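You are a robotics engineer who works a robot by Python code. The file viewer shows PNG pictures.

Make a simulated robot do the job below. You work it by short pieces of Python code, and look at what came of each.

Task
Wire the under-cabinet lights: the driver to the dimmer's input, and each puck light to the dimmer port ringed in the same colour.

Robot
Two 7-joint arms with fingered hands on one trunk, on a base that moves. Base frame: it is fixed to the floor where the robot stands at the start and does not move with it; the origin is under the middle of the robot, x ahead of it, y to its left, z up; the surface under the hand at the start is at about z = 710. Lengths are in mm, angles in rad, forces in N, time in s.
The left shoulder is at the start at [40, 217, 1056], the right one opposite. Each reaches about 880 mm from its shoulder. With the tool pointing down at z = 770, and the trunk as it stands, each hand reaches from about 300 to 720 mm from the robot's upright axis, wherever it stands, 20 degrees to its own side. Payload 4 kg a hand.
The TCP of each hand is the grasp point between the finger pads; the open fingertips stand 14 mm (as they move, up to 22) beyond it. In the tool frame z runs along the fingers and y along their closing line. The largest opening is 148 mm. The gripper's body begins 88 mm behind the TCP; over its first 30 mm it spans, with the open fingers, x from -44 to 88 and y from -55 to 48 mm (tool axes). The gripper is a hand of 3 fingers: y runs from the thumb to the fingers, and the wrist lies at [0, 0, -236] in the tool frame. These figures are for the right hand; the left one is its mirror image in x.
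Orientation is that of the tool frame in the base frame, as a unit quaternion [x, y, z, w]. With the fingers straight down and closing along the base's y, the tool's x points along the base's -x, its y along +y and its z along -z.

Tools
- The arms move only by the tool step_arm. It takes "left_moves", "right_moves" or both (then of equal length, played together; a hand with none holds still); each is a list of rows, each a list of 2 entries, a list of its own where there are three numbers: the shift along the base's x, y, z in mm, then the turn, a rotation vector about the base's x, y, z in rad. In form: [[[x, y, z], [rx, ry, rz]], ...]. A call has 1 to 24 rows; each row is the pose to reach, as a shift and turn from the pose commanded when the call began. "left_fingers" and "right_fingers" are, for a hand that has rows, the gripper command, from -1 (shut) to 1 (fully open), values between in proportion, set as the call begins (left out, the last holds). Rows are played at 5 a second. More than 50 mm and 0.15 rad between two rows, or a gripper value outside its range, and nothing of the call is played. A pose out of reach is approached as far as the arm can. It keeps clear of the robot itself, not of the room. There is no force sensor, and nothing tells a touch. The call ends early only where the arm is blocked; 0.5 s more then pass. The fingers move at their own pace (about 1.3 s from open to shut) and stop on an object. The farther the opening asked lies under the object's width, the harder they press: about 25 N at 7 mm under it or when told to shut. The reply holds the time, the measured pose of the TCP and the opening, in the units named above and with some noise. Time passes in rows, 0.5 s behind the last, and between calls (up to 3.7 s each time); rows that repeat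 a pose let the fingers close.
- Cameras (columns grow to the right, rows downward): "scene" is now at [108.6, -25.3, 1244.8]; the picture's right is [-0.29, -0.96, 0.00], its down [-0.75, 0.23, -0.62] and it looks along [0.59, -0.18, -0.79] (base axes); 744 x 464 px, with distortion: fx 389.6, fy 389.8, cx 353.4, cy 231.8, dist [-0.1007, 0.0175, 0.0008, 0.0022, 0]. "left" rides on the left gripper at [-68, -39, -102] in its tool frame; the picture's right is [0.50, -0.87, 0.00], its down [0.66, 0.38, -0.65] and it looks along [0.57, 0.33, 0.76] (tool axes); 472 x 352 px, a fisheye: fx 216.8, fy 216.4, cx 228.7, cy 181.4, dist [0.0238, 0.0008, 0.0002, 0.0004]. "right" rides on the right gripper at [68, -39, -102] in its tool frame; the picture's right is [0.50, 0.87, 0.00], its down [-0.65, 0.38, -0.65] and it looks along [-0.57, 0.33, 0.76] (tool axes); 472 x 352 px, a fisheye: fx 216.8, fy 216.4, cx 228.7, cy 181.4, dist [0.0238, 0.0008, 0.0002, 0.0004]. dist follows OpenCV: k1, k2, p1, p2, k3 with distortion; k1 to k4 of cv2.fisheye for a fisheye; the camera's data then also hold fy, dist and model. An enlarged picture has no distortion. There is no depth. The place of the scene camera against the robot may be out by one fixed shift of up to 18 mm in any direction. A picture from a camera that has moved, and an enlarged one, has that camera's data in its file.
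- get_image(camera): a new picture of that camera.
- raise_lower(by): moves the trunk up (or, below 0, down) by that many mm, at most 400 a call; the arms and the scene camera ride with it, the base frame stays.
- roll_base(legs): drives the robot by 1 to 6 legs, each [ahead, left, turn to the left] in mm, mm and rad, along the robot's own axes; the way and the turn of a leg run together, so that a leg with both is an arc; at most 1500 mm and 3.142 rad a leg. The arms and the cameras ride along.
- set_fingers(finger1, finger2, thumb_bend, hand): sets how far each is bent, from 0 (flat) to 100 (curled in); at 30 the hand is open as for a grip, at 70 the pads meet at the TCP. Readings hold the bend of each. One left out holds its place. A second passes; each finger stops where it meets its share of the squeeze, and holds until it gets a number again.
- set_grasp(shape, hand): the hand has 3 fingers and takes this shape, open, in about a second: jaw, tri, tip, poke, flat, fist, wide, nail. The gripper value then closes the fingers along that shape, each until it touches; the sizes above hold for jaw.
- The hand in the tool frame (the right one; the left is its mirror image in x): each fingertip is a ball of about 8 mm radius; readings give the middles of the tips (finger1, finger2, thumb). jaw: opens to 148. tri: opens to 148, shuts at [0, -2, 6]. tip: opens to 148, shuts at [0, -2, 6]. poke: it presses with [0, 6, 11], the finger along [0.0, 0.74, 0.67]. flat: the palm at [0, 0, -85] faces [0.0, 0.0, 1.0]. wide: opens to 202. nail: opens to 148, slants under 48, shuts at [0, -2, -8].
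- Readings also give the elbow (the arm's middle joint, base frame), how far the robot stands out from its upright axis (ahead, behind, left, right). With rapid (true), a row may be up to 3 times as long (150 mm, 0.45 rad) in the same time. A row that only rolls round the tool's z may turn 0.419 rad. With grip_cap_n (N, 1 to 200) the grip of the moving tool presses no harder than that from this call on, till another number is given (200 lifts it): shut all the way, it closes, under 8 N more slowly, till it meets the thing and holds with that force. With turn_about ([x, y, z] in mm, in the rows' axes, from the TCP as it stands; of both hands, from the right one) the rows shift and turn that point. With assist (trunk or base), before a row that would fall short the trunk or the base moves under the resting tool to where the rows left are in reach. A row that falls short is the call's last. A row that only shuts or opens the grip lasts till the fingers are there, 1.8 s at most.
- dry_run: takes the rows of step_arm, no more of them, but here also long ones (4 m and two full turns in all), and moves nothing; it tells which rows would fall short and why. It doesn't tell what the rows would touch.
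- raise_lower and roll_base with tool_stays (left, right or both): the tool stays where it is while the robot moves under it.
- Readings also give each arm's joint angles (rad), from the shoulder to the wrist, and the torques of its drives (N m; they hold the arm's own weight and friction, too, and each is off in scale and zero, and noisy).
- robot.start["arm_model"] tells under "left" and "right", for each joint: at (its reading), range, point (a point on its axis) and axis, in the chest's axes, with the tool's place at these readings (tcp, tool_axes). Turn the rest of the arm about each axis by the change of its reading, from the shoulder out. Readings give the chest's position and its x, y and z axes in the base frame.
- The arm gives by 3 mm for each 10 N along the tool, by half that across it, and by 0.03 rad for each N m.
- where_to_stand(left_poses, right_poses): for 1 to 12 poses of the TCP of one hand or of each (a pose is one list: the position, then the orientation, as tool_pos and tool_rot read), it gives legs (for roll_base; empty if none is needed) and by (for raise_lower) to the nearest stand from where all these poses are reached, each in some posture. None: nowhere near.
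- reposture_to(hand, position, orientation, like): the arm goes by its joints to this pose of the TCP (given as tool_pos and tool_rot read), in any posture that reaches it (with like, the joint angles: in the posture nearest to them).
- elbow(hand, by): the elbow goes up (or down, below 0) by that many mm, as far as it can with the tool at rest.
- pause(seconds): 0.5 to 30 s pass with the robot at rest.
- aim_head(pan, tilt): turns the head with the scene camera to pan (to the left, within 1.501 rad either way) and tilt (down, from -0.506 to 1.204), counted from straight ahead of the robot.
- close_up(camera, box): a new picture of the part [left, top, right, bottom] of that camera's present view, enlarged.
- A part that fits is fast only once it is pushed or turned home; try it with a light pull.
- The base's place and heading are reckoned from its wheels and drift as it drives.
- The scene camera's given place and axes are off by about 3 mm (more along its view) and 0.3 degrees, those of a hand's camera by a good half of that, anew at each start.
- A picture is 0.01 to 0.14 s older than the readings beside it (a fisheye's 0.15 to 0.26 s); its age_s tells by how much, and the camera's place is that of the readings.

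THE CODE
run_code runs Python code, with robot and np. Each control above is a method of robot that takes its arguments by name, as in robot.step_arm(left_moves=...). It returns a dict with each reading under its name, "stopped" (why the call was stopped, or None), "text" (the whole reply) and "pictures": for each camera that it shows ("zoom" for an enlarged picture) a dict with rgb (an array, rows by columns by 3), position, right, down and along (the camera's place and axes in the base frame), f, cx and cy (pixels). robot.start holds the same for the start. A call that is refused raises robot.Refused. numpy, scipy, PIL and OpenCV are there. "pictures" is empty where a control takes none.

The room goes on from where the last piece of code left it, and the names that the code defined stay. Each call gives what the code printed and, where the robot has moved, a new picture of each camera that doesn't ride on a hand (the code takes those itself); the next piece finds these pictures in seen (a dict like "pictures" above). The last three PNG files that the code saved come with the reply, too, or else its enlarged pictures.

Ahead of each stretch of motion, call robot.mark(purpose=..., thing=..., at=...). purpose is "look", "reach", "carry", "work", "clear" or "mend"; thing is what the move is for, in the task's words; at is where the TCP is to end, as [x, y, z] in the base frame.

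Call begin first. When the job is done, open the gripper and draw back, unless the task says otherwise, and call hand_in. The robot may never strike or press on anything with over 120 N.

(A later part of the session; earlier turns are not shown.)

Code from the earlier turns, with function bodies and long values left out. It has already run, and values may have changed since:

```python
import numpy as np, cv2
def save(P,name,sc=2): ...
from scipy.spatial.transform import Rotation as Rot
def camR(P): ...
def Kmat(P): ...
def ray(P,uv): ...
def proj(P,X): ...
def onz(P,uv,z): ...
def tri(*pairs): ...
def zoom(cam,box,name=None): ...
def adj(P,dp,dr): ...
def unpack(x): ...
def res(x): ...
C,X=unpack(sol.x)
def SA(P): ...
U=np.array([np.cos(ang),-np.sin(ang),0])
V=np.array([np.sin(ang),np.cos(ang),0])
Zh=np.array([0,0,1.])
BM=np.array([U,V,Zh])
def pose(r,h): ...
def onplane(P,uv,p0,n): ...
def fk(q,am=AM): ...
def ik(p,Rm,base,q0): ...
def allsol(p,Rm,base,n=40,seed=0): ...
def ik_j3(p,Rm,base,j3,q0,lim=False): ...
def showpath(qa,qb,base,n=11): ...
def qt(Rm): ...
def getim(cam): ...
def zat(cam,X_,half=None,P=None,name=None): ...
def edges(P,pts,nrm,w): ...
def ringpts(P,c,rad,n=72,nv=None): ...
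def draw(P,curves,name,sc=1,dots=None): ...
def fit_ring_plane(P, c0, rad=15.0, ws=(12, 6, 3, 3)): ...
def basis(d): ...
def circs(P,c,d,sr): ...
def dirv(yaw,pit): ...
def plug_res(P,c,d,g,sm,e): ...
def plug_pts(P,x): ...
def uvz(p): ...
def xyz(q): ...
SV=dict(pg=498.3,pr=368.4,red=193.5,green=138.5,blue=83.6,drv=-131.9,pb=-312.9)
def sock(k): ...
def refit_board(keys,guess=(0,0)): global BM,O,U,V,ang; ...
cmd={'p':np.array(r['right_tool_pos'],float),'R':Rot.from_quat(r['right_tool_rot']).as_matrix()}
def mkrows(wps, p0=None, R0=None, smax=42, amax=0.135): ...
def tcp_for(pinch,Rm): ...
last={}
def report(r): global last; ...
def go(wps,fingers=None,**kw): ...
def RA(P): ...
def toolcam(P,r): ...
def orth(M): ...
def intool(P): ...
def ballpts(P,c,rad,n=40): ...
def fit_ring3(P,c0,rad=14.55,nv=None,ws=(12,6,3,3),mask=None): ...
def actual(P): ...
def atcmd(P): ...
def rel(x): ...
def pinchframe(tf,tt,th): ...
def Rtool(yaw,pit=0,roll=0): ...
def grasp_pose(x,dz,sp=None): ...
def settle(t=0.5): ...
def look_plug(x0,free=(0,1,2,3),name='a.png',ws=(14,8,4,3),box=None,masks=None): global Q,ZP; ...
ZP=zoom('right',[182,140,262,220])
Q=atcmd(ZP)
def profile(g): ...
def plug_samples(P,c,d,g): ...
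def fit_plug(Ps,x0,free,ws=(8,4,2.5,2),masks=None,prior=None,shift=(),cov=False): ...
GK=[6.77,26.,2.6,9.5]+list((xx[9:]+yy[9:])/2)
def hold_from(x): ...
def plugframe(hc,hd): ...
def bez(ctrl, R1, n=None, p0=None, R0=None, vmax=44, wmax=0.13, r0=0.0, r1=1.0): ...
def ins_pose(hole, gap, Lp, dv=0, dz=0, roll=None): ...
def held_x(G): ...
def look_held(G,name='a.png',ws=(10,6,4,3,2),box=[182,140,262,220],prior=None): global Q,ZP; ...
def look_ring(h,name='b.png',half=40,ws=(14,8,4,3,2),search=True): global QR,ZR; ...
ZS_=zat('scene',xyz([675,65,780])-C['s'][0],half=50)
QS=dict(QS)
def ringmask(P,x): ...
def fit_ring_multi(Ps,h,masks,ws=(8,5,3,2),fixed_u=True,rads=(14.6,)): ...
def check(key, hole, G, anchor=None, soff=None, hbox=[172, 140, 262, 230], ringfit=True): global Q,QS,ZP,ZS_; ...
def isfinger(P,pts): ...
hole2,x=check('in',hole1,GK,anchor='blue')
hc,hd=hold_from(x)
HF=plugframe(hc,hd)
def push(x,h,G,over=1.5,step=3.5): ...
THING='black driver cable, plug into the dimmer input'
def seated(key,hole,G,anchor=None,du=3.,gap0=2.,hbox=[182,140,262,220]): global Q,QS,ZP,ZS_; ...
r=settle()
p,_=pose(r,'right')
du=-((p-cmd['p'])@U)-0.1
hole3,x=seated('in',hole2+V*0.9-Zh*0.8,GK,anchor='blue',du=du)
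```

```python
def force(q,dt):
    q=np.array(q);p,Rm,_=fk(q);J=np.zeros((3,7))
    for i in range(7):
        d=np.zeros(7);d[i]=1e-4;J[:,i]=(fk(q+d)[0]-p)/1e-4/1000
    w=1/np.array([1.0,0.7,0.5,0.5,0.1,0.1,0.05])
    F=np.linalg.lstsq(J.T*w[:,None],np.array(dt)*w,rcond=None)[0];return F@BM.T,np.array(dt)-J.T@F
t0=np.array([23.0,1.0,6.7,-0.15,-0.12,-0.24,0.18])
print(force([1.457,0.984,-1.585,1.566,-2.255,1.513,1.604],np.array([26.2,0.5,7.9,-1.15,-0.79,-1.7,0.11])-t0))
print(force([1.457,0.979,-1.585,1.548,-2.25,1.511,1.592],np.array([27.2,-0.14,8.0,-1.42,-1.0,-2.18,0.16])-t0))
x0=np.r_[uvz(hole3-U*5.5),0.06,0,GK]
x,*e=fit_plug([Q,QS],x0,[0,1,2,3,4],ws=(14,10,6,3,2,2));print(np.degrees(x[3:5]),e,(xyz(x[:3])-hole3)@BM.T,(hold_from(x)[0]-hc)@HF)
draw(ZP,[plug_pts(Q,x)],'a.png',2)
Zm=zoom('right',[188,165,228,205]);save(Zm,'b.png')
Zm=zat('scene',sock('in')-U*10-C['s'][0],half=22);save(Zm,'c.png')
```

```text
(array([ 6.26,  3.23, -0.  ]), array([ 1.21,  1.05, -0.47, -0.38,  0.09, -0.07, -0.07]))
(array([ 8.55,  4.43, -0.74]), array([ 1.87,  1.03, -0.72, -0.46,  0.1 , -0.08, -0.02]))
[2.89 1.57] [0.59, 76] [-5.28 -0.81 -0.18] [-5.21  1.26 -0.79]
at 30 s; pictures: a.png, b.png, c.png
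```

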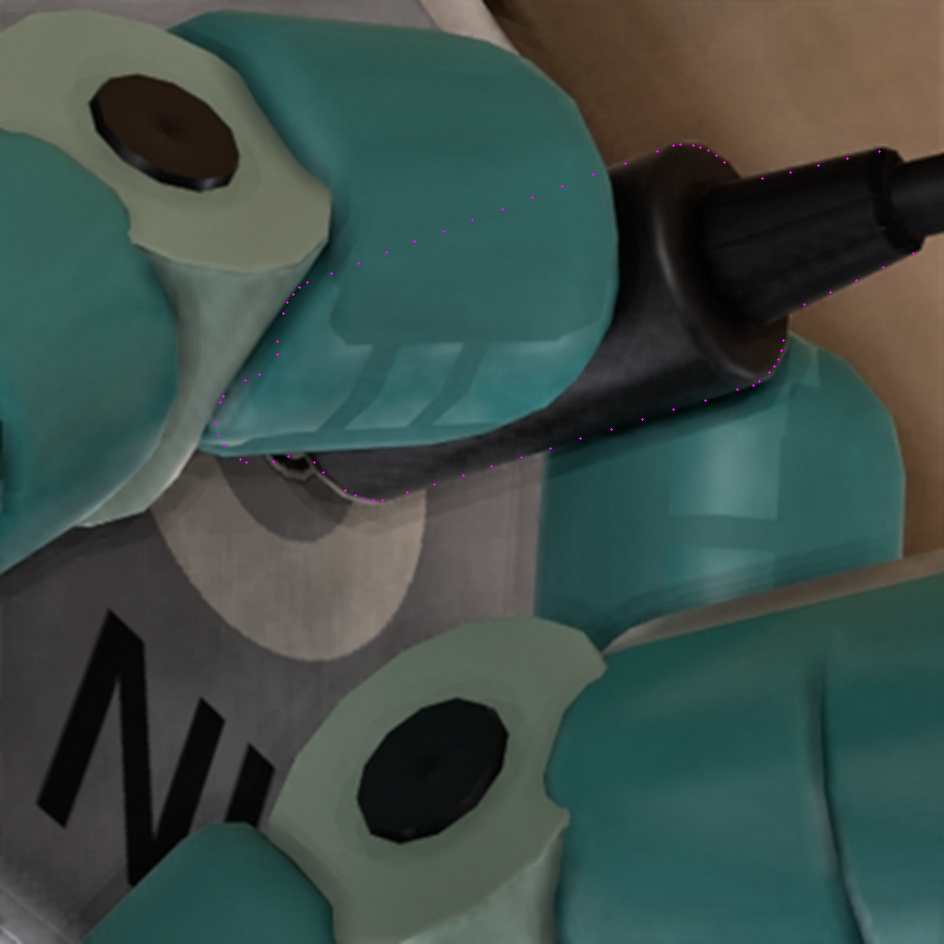

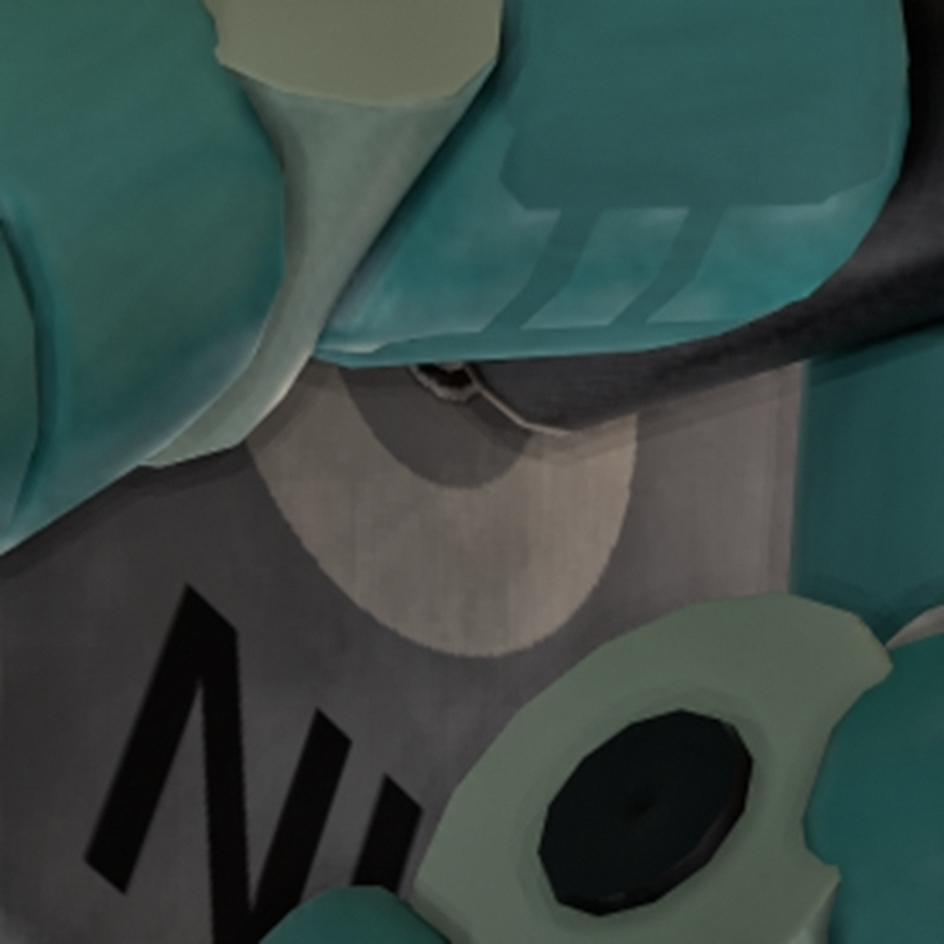

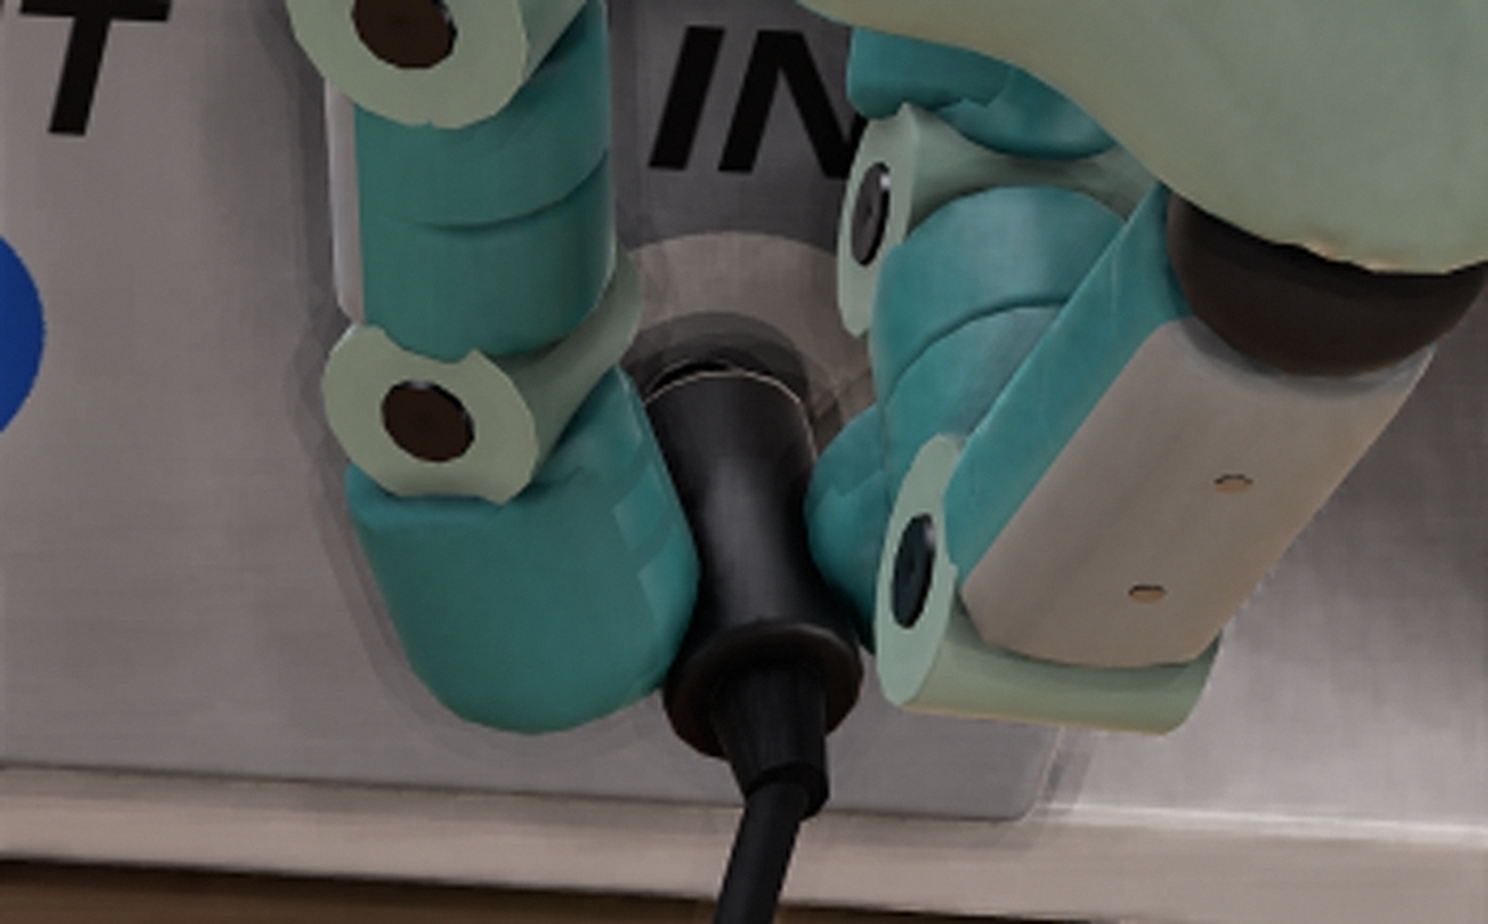

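```python
def turn_about(pt,rv,shift=np.zeros(3)):
    Rm=Rot.from_rotvec(rv).as_matrix();return pt+Rm@(cmd['p']-pt)+shift,Rm@cmd['R']
def pinchpt(): t=np.array(last['right_fingertips']);return cmd['p']+cmd['R']@((t[1]+t[2])/2)
r=go([turn_about(pinchpt(),-Zh*np.radians(7))],amax=0.045);r=settle()
print(force(r['right_joint angles'],np.array(r['right_joint torques'])-t0))
Zm=zat('scene',sock('in')-U*10-C['s'][0],half=30);save(Zm,'b.png')
ZP=zoom('right',[182,140,262,220]);save(ZP,'a.png')
```

```text
t 30.9 stopped None | tcp uvz [677.65  17.4  770.7 ] meas-cmd [-3.56  1.46 -2.06] rot err mrad [ 4.32 -1.05  1.82]
  bend [100.0, 66.0, 70.0] w 36.4 tips [[-18.3, -10.6, -44.6], [-7.2, 14.3, 8.9], [-0.3, -7.2, 2.4]]
  q [1.454, 0.969, -1.578, 1.557, -2.29, 1.543, 1.719] tq [25.87, 0.64, 7.67, -1.1, -1.06, -1.52, 0.21] elbow [ 432.25 -203.43 1032.2 ] chest z 1059.9
t 31.4 stopped None | tcp uvz [677.65  17.4  770.8 ] meas-cmd [-3.56  1.46 -1.96] rot err mrad [ 1.98  0.04 -0.49]
  bend [100.0, 66.0, 70.0] w 36.4 tips [[-18.3, -10.6, -44.6], [-7.2, 14.3, 8.9], [-0.3, -7.2, 2.4]]
  q [1.454, 0.969, -1.576, 1.557, -2.29, 1.543, 1.721] tq [26.86, 0.89, 7.65, -1.25, -0.95, -1.59, 0.19] elbow [ 432.25 -203.43 1032.2 ] chest z 1059.9
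(array([6.17, 2.17, 0.54]), array([ 1.73,  0.83, -0.65, -0.27,  0.08, -0.06,  0.01]))
at 31 s; pictures: scene, b.png, a.png
```

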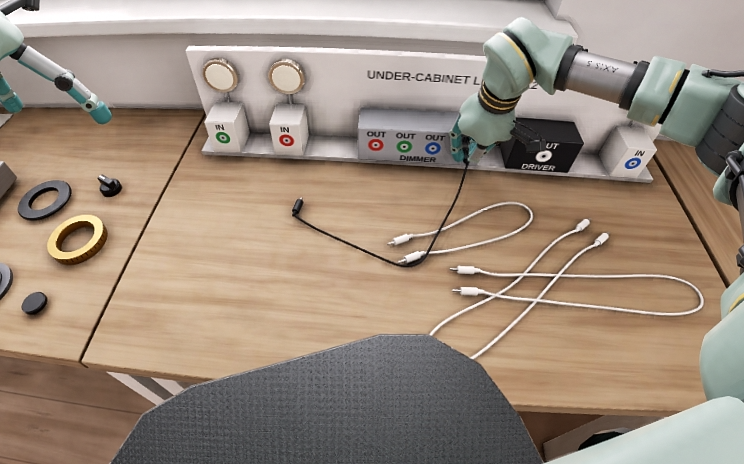

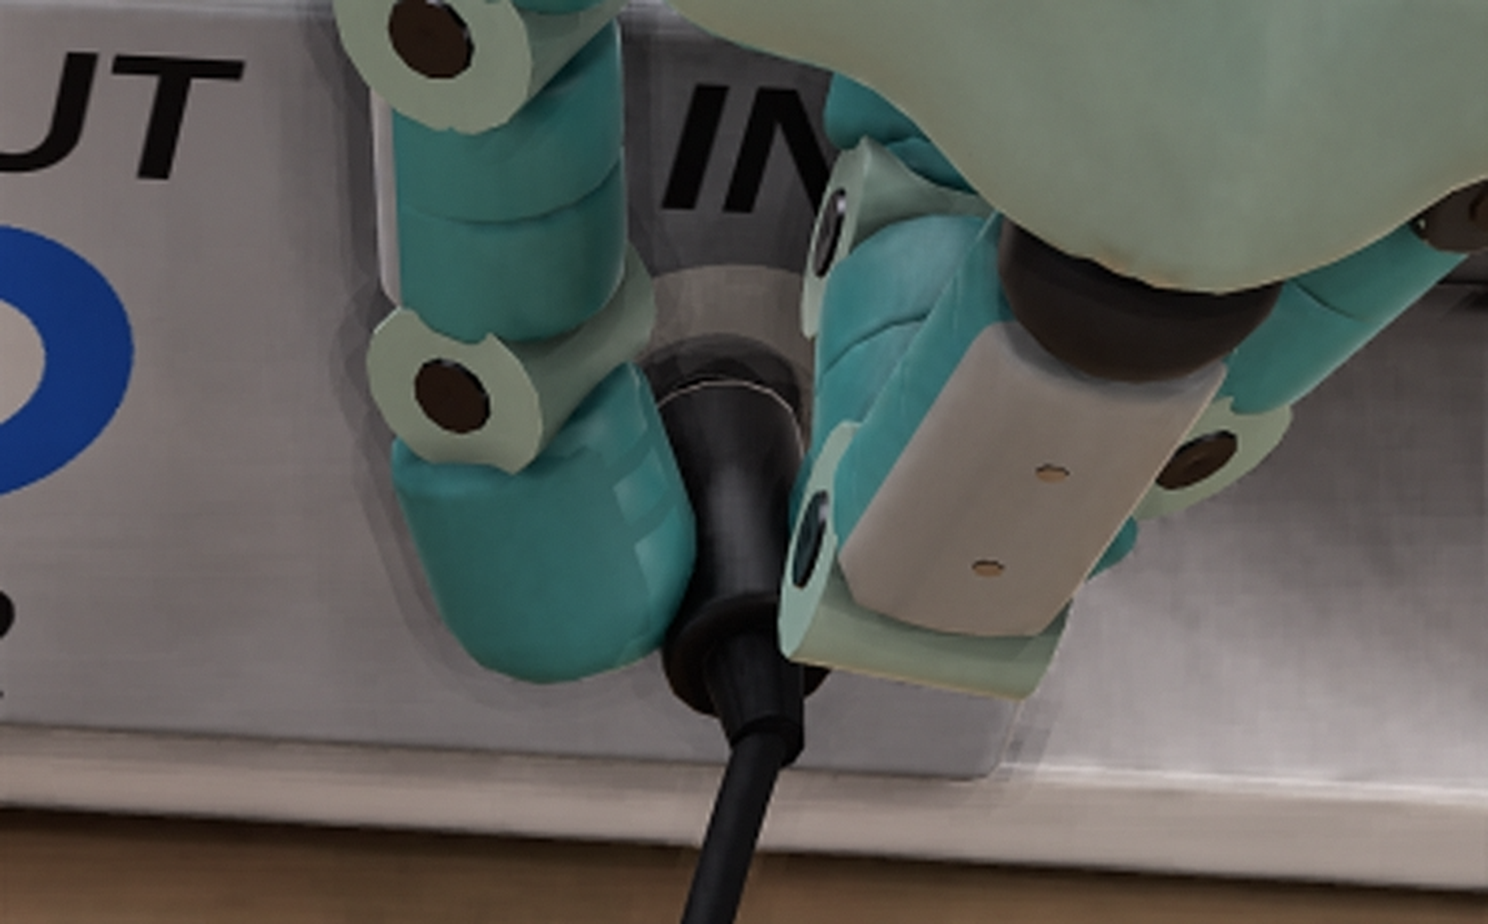

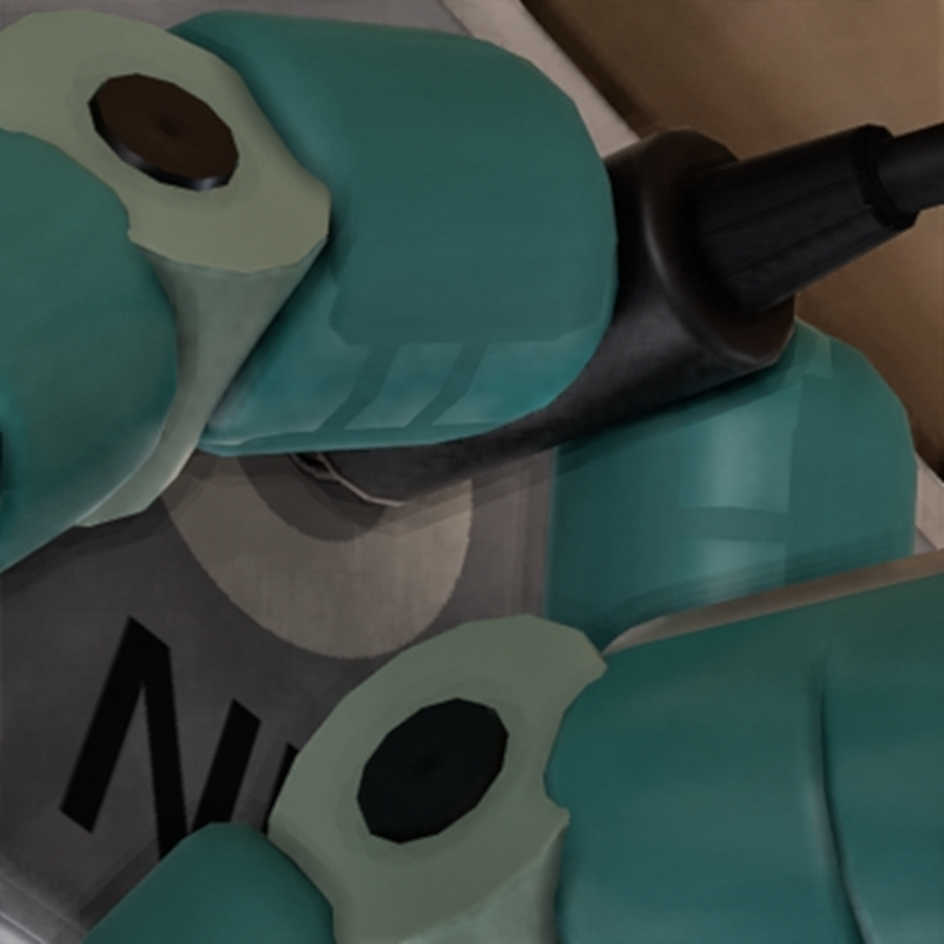

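```python
def seated(key,h0,G,anchor=None,gaps=(0,2,4,6),yaws=(0,),hbox=[182,140,262,220]):
    global ZP,Q,ZS_,QS
    ZP=zoom('right',hbox);Q=atcmd(ZP);x0=held_x(G)
    h,*e=fit_ring_multi([Q],h0,[ringmask(Q,np.r_[uvz(h0-U*3),0,0,G])],ws=(16,10,5,3,2));print('ring by hand cam',(h-h0)@BM.T,e);eh=fit_ring_multi.e
    anchor=anchor or key;ha=h+V*(SV[anchor]-SV[key])
    mid=(sock(key)+sock(anchor))/2-U*12
    ZS_=zat('scene',mid-C['s'][0],half=50);QS=SA(ZS_)
    Qa=dict(QS);Qa['position']=QS['position']+ha-sock(anchor)
    x0=np.r_[uvz(h-U*2),0,0,G]
    c,*e=fit_ring_multi([Qa],ha,[ringmask(Qa,x0)],ws=(6,4,3,2));print('ring by scene',(c-ha)@BM.T,e)
    QS=dict(Qa);QS['position']=Qa['position']+ha-c
    best=None
    for g0 in gaps:
      for yw in yaws:
        x0=np.r_[uvz(h-U*g0),yw,0,G]
        try: x,e,n=fit_plug([Q,QS],x0,[0,1,2,3,4],ws=(14,9,5,3,2))
        except Exception as ex: continue
        if best is None or n/(e+0.6)>best[2]/(best[1]+0.6): best=(x,e,n,fit_plug.edges)
    x=best[0]
    print('yaw,pitch deg',np.degrees(x[3:5]),best[1:3],' FRONT - HOLE',(xyz(x[:3])-h)@BM.T)
    draw(ZP,[plug_pts(Q,x),ringpts(Q,h,14.6)[0]],'a.png',2,dots=best[3][:1]+eh)
    draw(ZS_,[plug_pts(QS,x),ringpts(QS,h,14.6)[0],ringpts(QS,ha,14.6)[0]],'b.png',2,dots=best[3][1:])
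    return h,x
hole3,x=seated('in',hole2+V*0.9-Zh*0.0+U*3.4,GK,anchor='blue',gaps=(4,5.5),yaws=(0,0.04))
for nm,p in [('f2',last['right_fingertips'][1]),('th',last['right_fingertips'][2])]: print(nm,(cmd['p']+cmd['R']@np.array(p)-xyz(x[:3]))@BM.T)
```

```text
ring by hand cam [ 0.   -1.02 -0.76] [0.11, 40]
ring by scene [-0.    0.36 -0.06] [0.1, 120]
yaw,pitch deg [ 1.21 -0.57] (0.32, 67)  FRONT - HOLE [-4.92 -0.35 -0.02]
f2 [-15.15  12.07  -0.71]
th [-14.64 -10.59   5.48]
at 31 s; pictures: a.png, b.png
```

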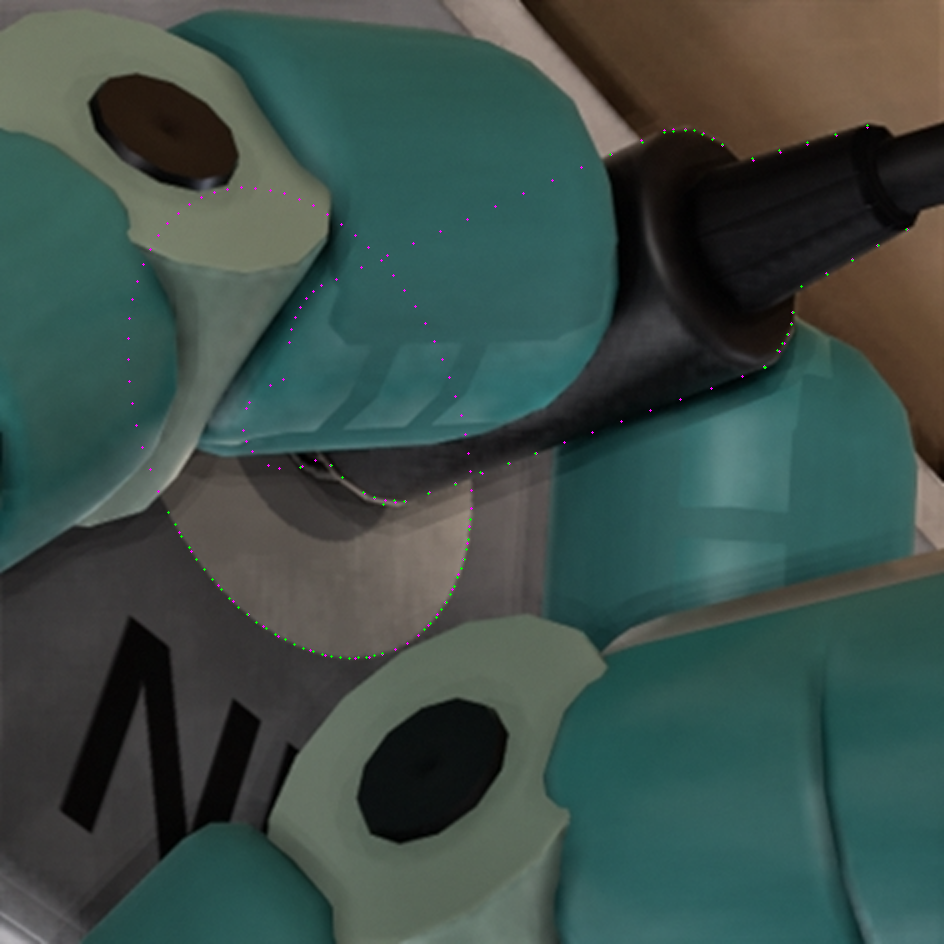

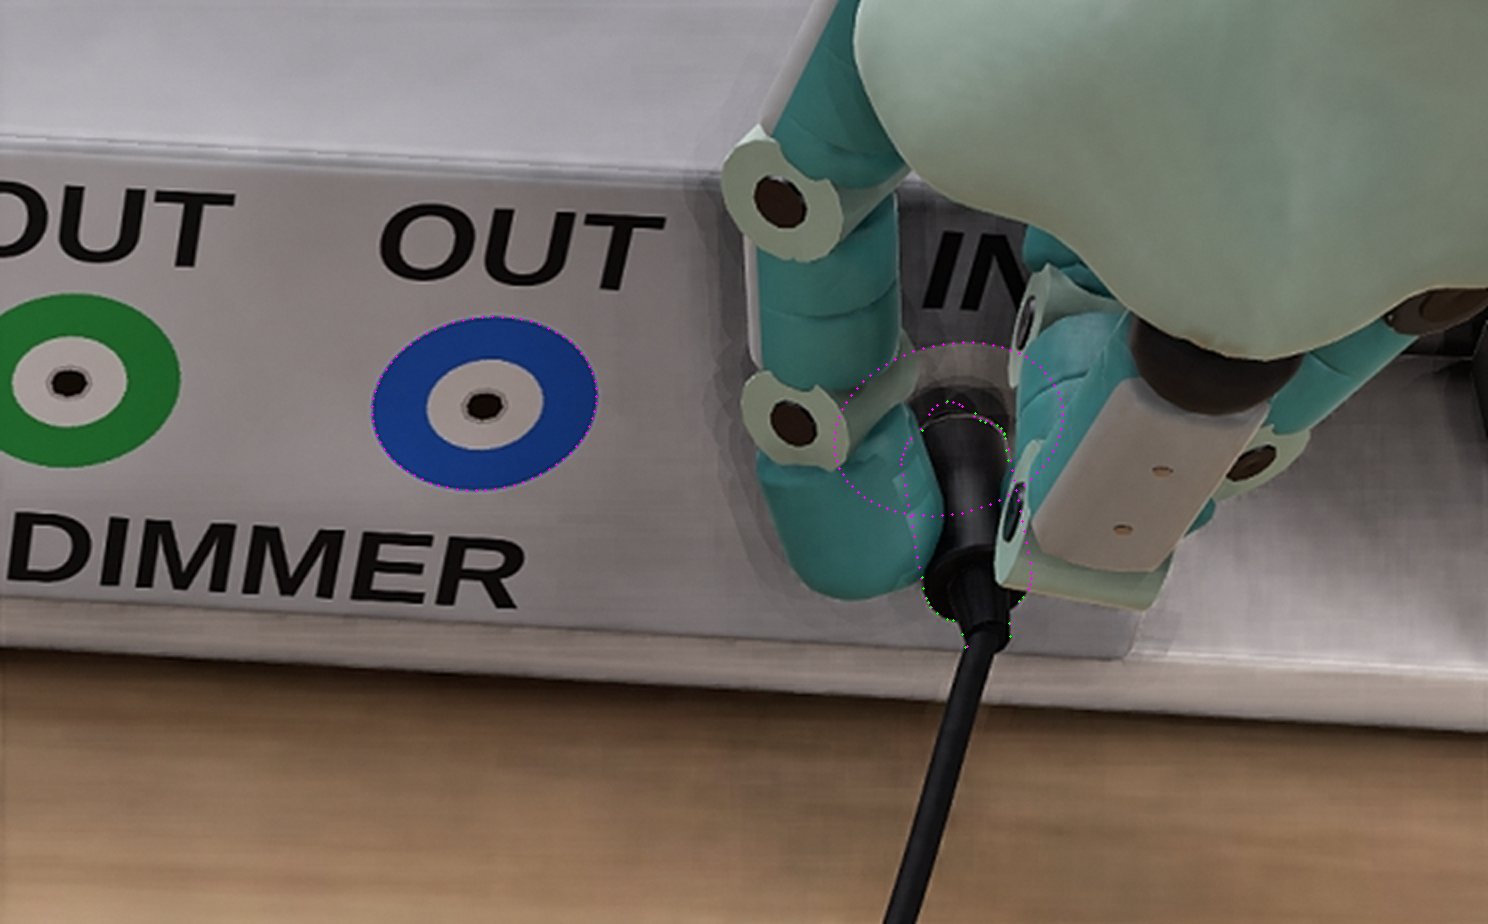

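```python
p_,R_=turn_about(pinchpt(),-Zh*np.radians(3),U*5-V*0.7)
r=go([(p_,R_,2)]);r=settle()
print(force(r['right_joint angles'],np.array(r['right_joint torques'])-t0))
p,_=pose(r,'right');du=-((p-cmd['p'])@U)-0.1
hole3,x=seated('in',hole2-Zh*0.5+U*du,GK,anchor='blue',gaps=(0,2,4),yaws=(0.02,))
for nm,p in [('f2',last['right_fingertips'][1]),('th',last['right_fingertips'][2])]: print(nm,(cmd['p']+cmd['R']@np.array(p)-xyz(x[:3]))@BM.T)
```

```text
t 32.4 stopped None | tcp uvz [680.96  18.29 771.3 ] meas-cmd [-5.    2.86 -1.46] rot err mrad [5.3  7.84 3.98]
  bend [100.0, 67.0, 70.0] w 36.7 tips [[-18.3, -10.6, -44.6], [-3.6, 14.0, 7.8], [-0.3, -7.2, 2.4]]
  q [1.456, 0.953, -1.576, 1.529, -2.293, 1.56, 1.747] tq [28.39, -0.07, 7.81, -1.92, -1.35, -2.31, 0.21] elbow [ 437.97 -194.04 1033.1 ] chest z 1060.0
t 33.0 stopped None | tcp uvz [681.22  18.18 771.4 ] meas-cmd [-4.74  2.75 -1.36] rot err mrad [3.45 7.13 3.74]
  bend [100.0, 68.0, 70.0] w 36.7 tips [[-18.3, -10.6, -44.6], [-3.6, 14.0, 7.8], [-0.3, -7.2, 2.4]]
  q [1.456, 0.953, -1.576, 1.529, -2.293, 1.562, 1.749] tq [27.76, 0.85, 7.92, -1.67, -1.32, -2.37, 0.19] elbow [ 437.97 -194.04 1033.1 ] chest z 1060.0
(array([ 9.83,  3.75, -0.68]), array([ 2.15,  1.56, -0.84, -0.31,  0.12, -0.11,  0.01]))
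ring by hand cam [-0.   -0.   -0.65] [0.12, 34]
ring by scene [-0.    0.35 -0.03] [0.1, 120]
yaw,pitch deg [ 3.81 -0.13] (0.29, 69)  FRONT - HOLE [-4.47 -0.66  0.54]
f2 [-14.69  10.02  -0.68]
th [-11.92 -11.1    5.31]
at 33 s; pictures: scene, a.png, b.png
```

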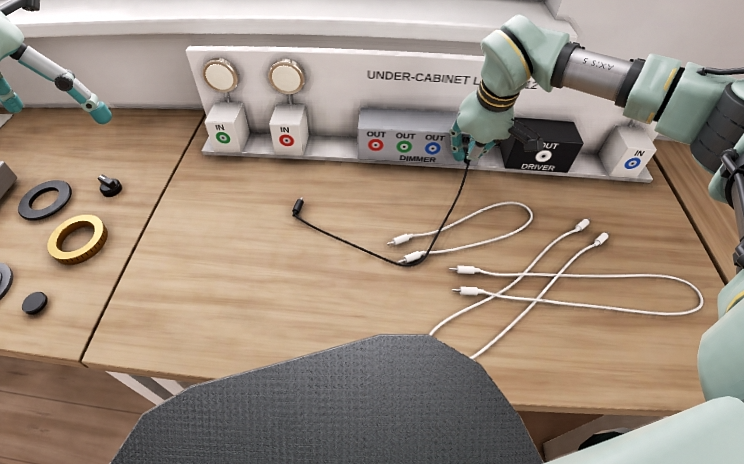

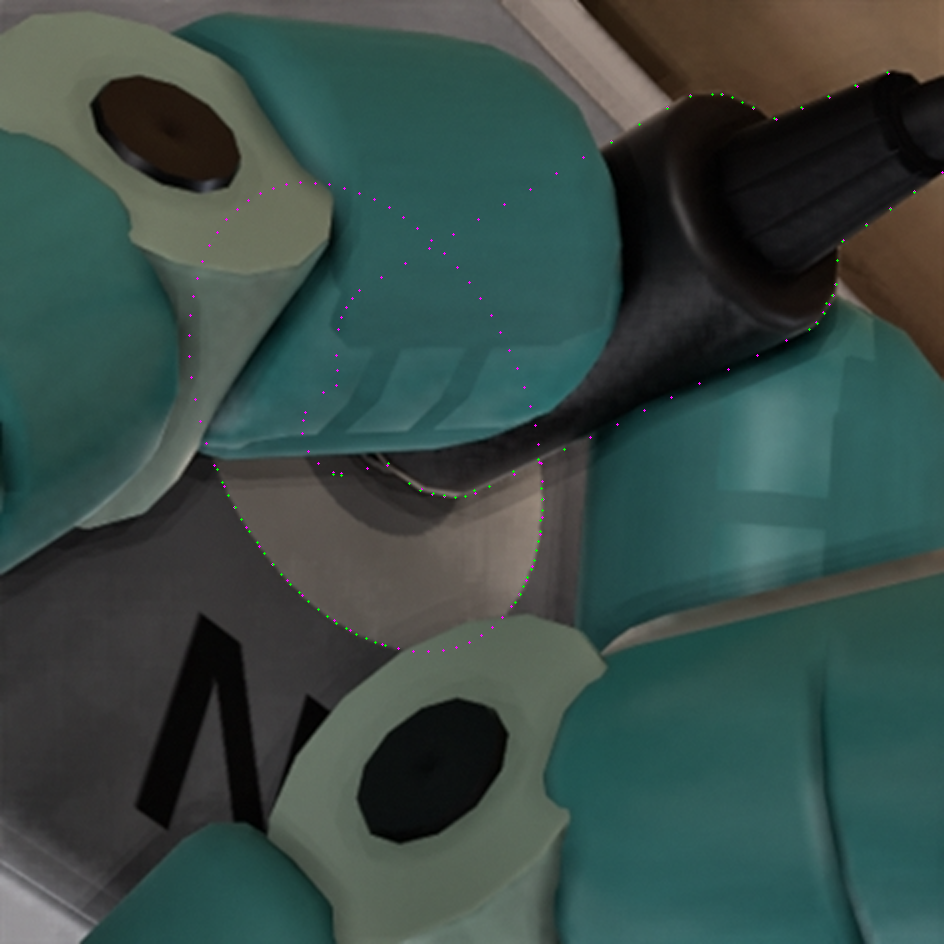

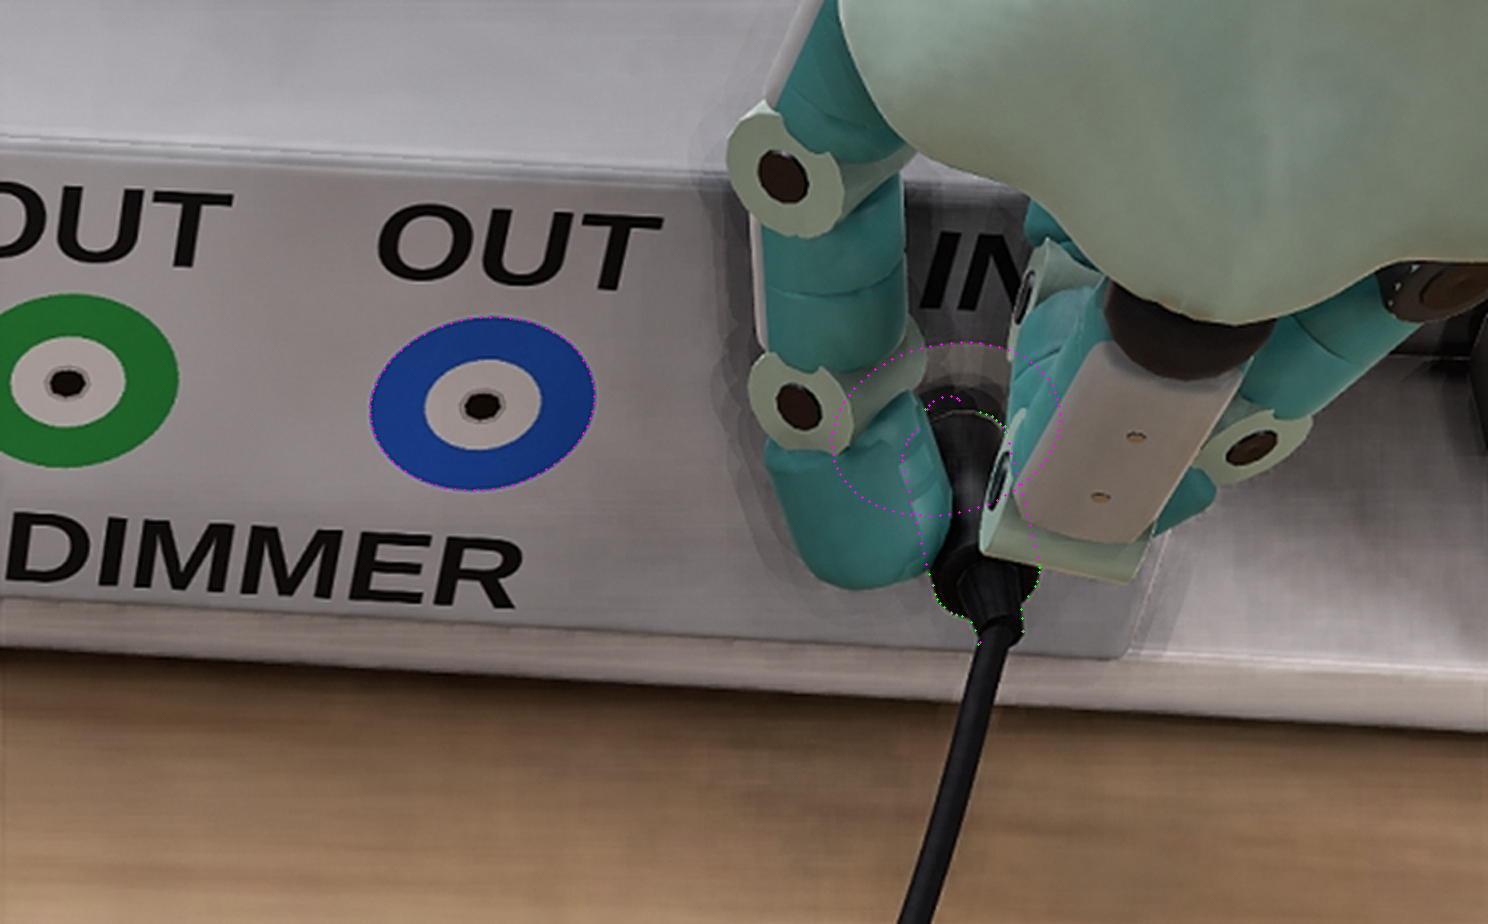

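```python
robot.mark(purpose='mend',thing=THING,at=[float(v) for v in cmd['p']-U*13])
p_,R_=turn_about(pinchpt(),Zh*np.radians(6),-U*13+V*0.7)
r=go([(p_,R_,3.5)]);r=settle()
print(force(r['right_joint angles'],np.array(r['right_joint torques'])-t0))
p,_=pose(r,'right');du=-((p-cmd['p'])@U)-0.1
hole3,x=seated('in',hole2-Zh*0.5+U*du,GK,anchor='blue',gaps=(4,6,8),yaws=(0.0,))
for nm,p in [('f2',last['right_fingertips'][1]),('th',last['right_fingertips'][2])]: print(nm,(cmd['p']+cmd['R']@np.array(p)-xyz(x[:3]))@BM.T)
```

```text
t 34.3 stopped None | tcp uvz [672.64  17.54 773.  ] meas-cmd [-0.74  1.6   0.24] rot err mrad [ 4.74 -1.32 -4.09]
  bend [100.0, 65.0, 69.0] w 37.2 tips [[-18.3, -10.6, -44.6], [-9.5, 12.4, 9.8], [-0.1, -8.7, 4.3]]
  q [1.452, 0.986, -1.574, 1.59, -2.288, 1.532, 1.691] tq [21.67, 1.35, 6.13, 1.04, 0.27, 0.46, 0.2] elbow [ 431.58 -207.15 1032.9 ] chest z 1059.0
t 34.8 stopped None | tcp uvz [672.55  17.5  773.  ] meas-cmd [-0.83  1.56  0.24] rot err mrad [ 4.49 -1.35 -2.11]
  bend [100.0, 65.0, 69.0] w 37.2 tips [[-18.3, -10.6, -44.6], [-9.5, 12.4, 9.8], [-0.1, -8.7, 4.3]]
  q [1.452, 0.986, -1.574, 1.59, -2.286, 1.532, 1.689] tq [22.19, 1.11, 5.78, 0.83, 0.34, 0.45, 0.17] elbow [ 431.58 -207.15 1032.9 ] chest z 1059.0
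(array([-3.36, -1.06, -0.02]), array([ 0.19, -0.32, -0.16,  0.47, -0.05,  0.02, -0.01]))
ring by hand cam [-0.    0.52 -1.04] [0.26, 46]
ring by scene [-0.    0.3  -0.15] [0.12, 120]
yaw,pitch deg [2.46 1.94] (0.33, 69)  FRONT - HOLE [-4.84 -0.32 -0.78]
f2 [-18.21  10.88   0.65]
th [-18.6  -12.41   5.24]
at 35 s; pictures: scene, a.png, b.png
```

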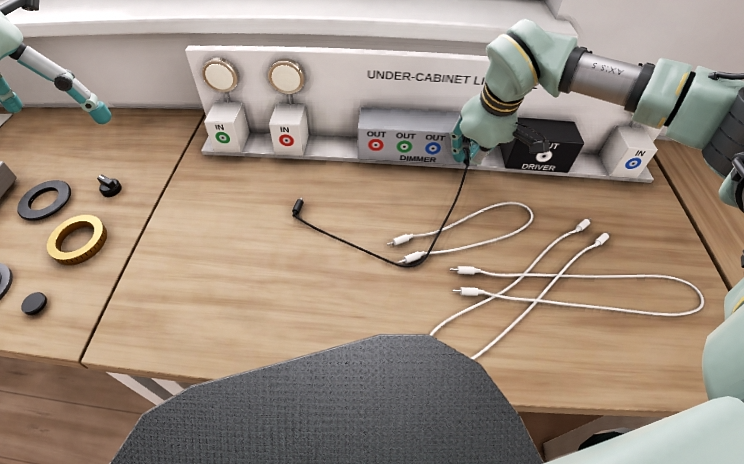

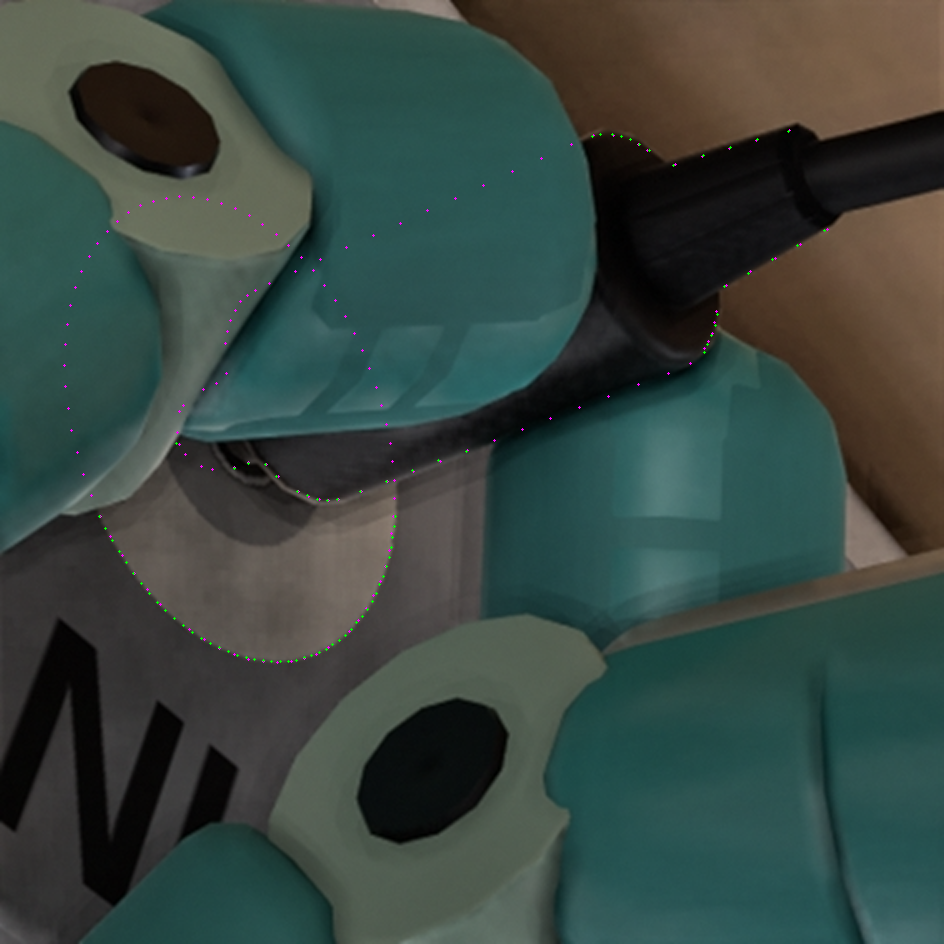

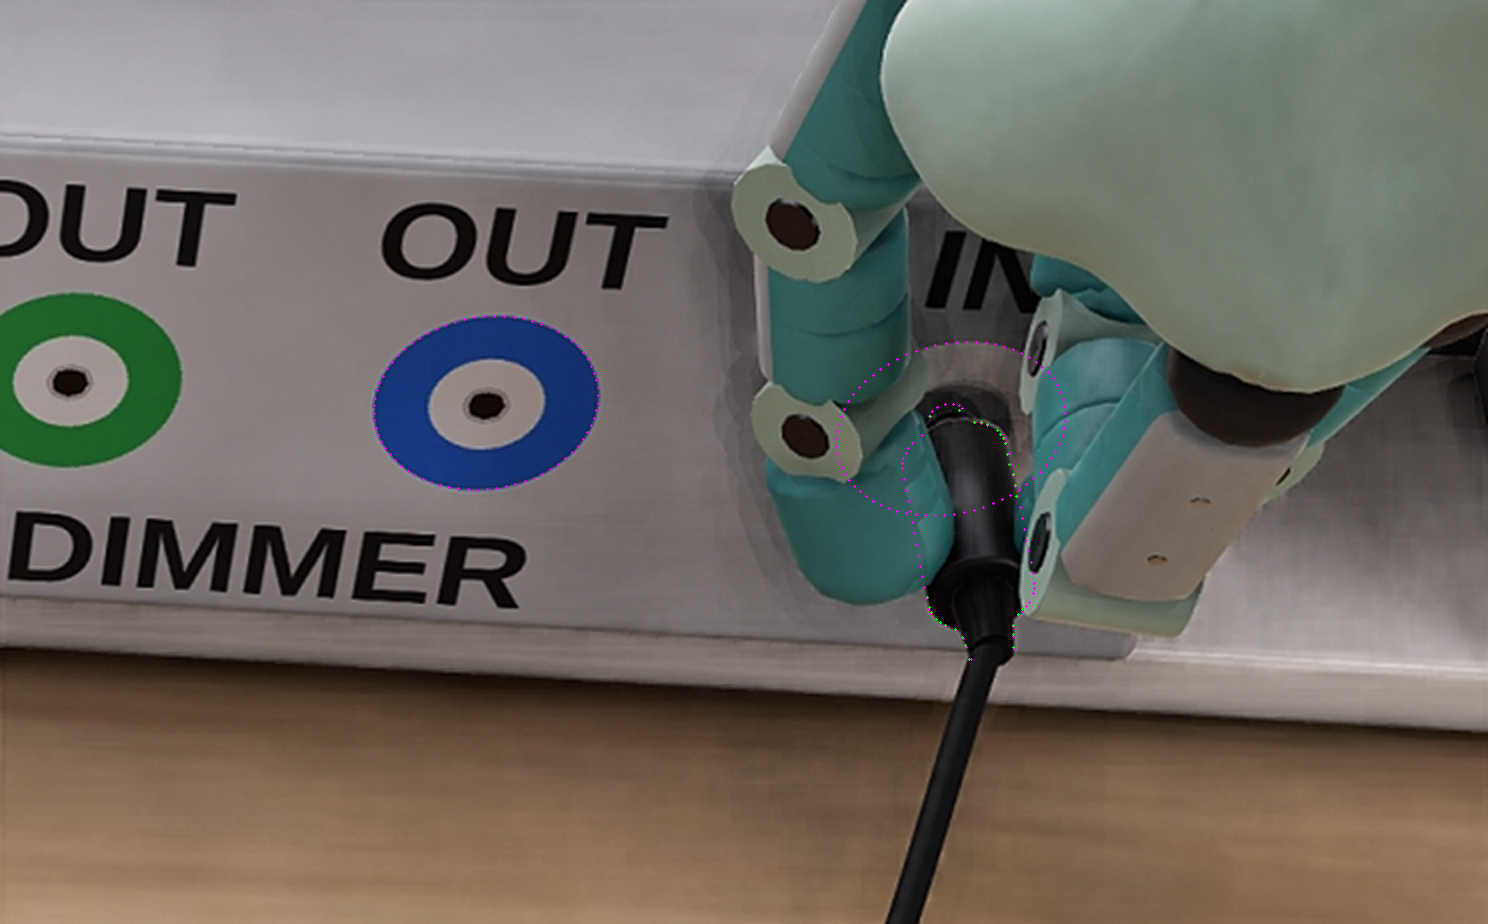

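```python
xs=x.copy()
r=robot.set_fingers(finger2=62,thumb_bend=58,hand='right');report(r)
MID=np.array([-4.5,0.3,5.0])
def shoulder_pose(x,s_=34.,yaw=-8):
    Rm=Rtool(np.radians(yaw));pt=xyz(x[:3])-dirv(x[3],x[4])*s_
    return pt-Rm@MID,Rm
ps,Rs=shoulder_pose(xs);print((ps-cmd['p'])@BM.T,np.degrees(Rot.from_matrix(Rs@cmd['R'].T).as_rotvec()@BM.T))
for t in r['right_fingertips'][1:]: print((cmd['p']+cmd['R']@np.array(t)-xyz(xs[:3]))@BM.T,(ps+Rs@np.array(t)-xyz(xs[:3]))@BM.T)
r=go([(ps,Rs,5)],amax=0.07);r=settle()
hole3,x=seated('in',hole2-Zh*0.5,GK,anchor='blue',gaps=(4.8,),yaws=(0.0,),hbox=[165,135,255,225])
```

```text
t 36.1 stopped None | tcp uvz [671.79  17.52 772.  ] meas-cmd [-1.59  1.58 -0.76] rot err mrad [ 4.74 -1.32 -4.09]
  bend [100.0, 62.0, 59.0] w 35.9 tips [[-18.3, -10.6, -44.6], [-20.0, 11.4, 5.8], [0.6, -24.1, 0.0]]
  q [1.452, 0.986, -1.574, 1.59, -2.286, 1.534, 1.689] tq [23.71, 0.79, 6.68, 0.08, -0.12, -0.16, 0.23] elbow [ 431.58 -207.15 1032.9 ] chest z 1059.0
[-15.82   0.46  -7.11] [ 9.28 -6.08 -0.8 ]
[-9.7  14.41  7.16] [-25.33  14.55   4.63]
[-13.63 -26.73  10.37] [-29.8  -26.47   0.72]
t 37.6 stopped None | tcp uvz [658.18  17.89 766.4 ] meas-cmd [0.62 1.49 0.75] rot err mrad [ 3.63 -0.1  -0.9 ]
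  bend [100.0, 62.0, 59.0] w 34.9 tips [[-18.3, -10.6, -44.6], [-20.0, 11.4, 5.8], [-0.2, -22.8, -0.2]]
  q [1.321, 1.117, -1.475, 1.759, -2.299, 1.306, 1.868] tq [19.76, 2.57, 6.91, 1.29, -0.17, -0.36, 0.26] elbow [ 398.93 -246.93 1018.6 ] chest z 1058.4
t 38.1 stopped None | tcp uvz [657.9   17.78 766.4 ] meas-cmd [0.34 1.38 0.75] rot err mrad [ 3.63 -0.1  -0.9 ]
  bend [100.0, 62.0, 59.0] w 34.9 tips [[-18.3, -10.6, -44.6], [-20.0, 11.4, 5.8], [-0.2, -22.8, -0.2]]
  q [1.321, 1.117, -1.475, 1.761, -2.299, 1.306, 1.868] tq [20.94, 2.33, 6.75, 0.05, -0.06, -0.31, 0.1] elbow [ 398.93 -246.93 1018.6 ] chest z 1058.4
ring by hand cam [-0.   -0.66 -0.7 ] [0.11, 61]
ring by scene [ 0.    0.39 -0.03] [0.11, 120]
yaw,pitch deg [ 0.84 -3.36] (0.73, 82)  FRONT - HOLE [-7.24 -0.53 -0.16]
at 38 s; pictures: scene, a.png, b.png
```

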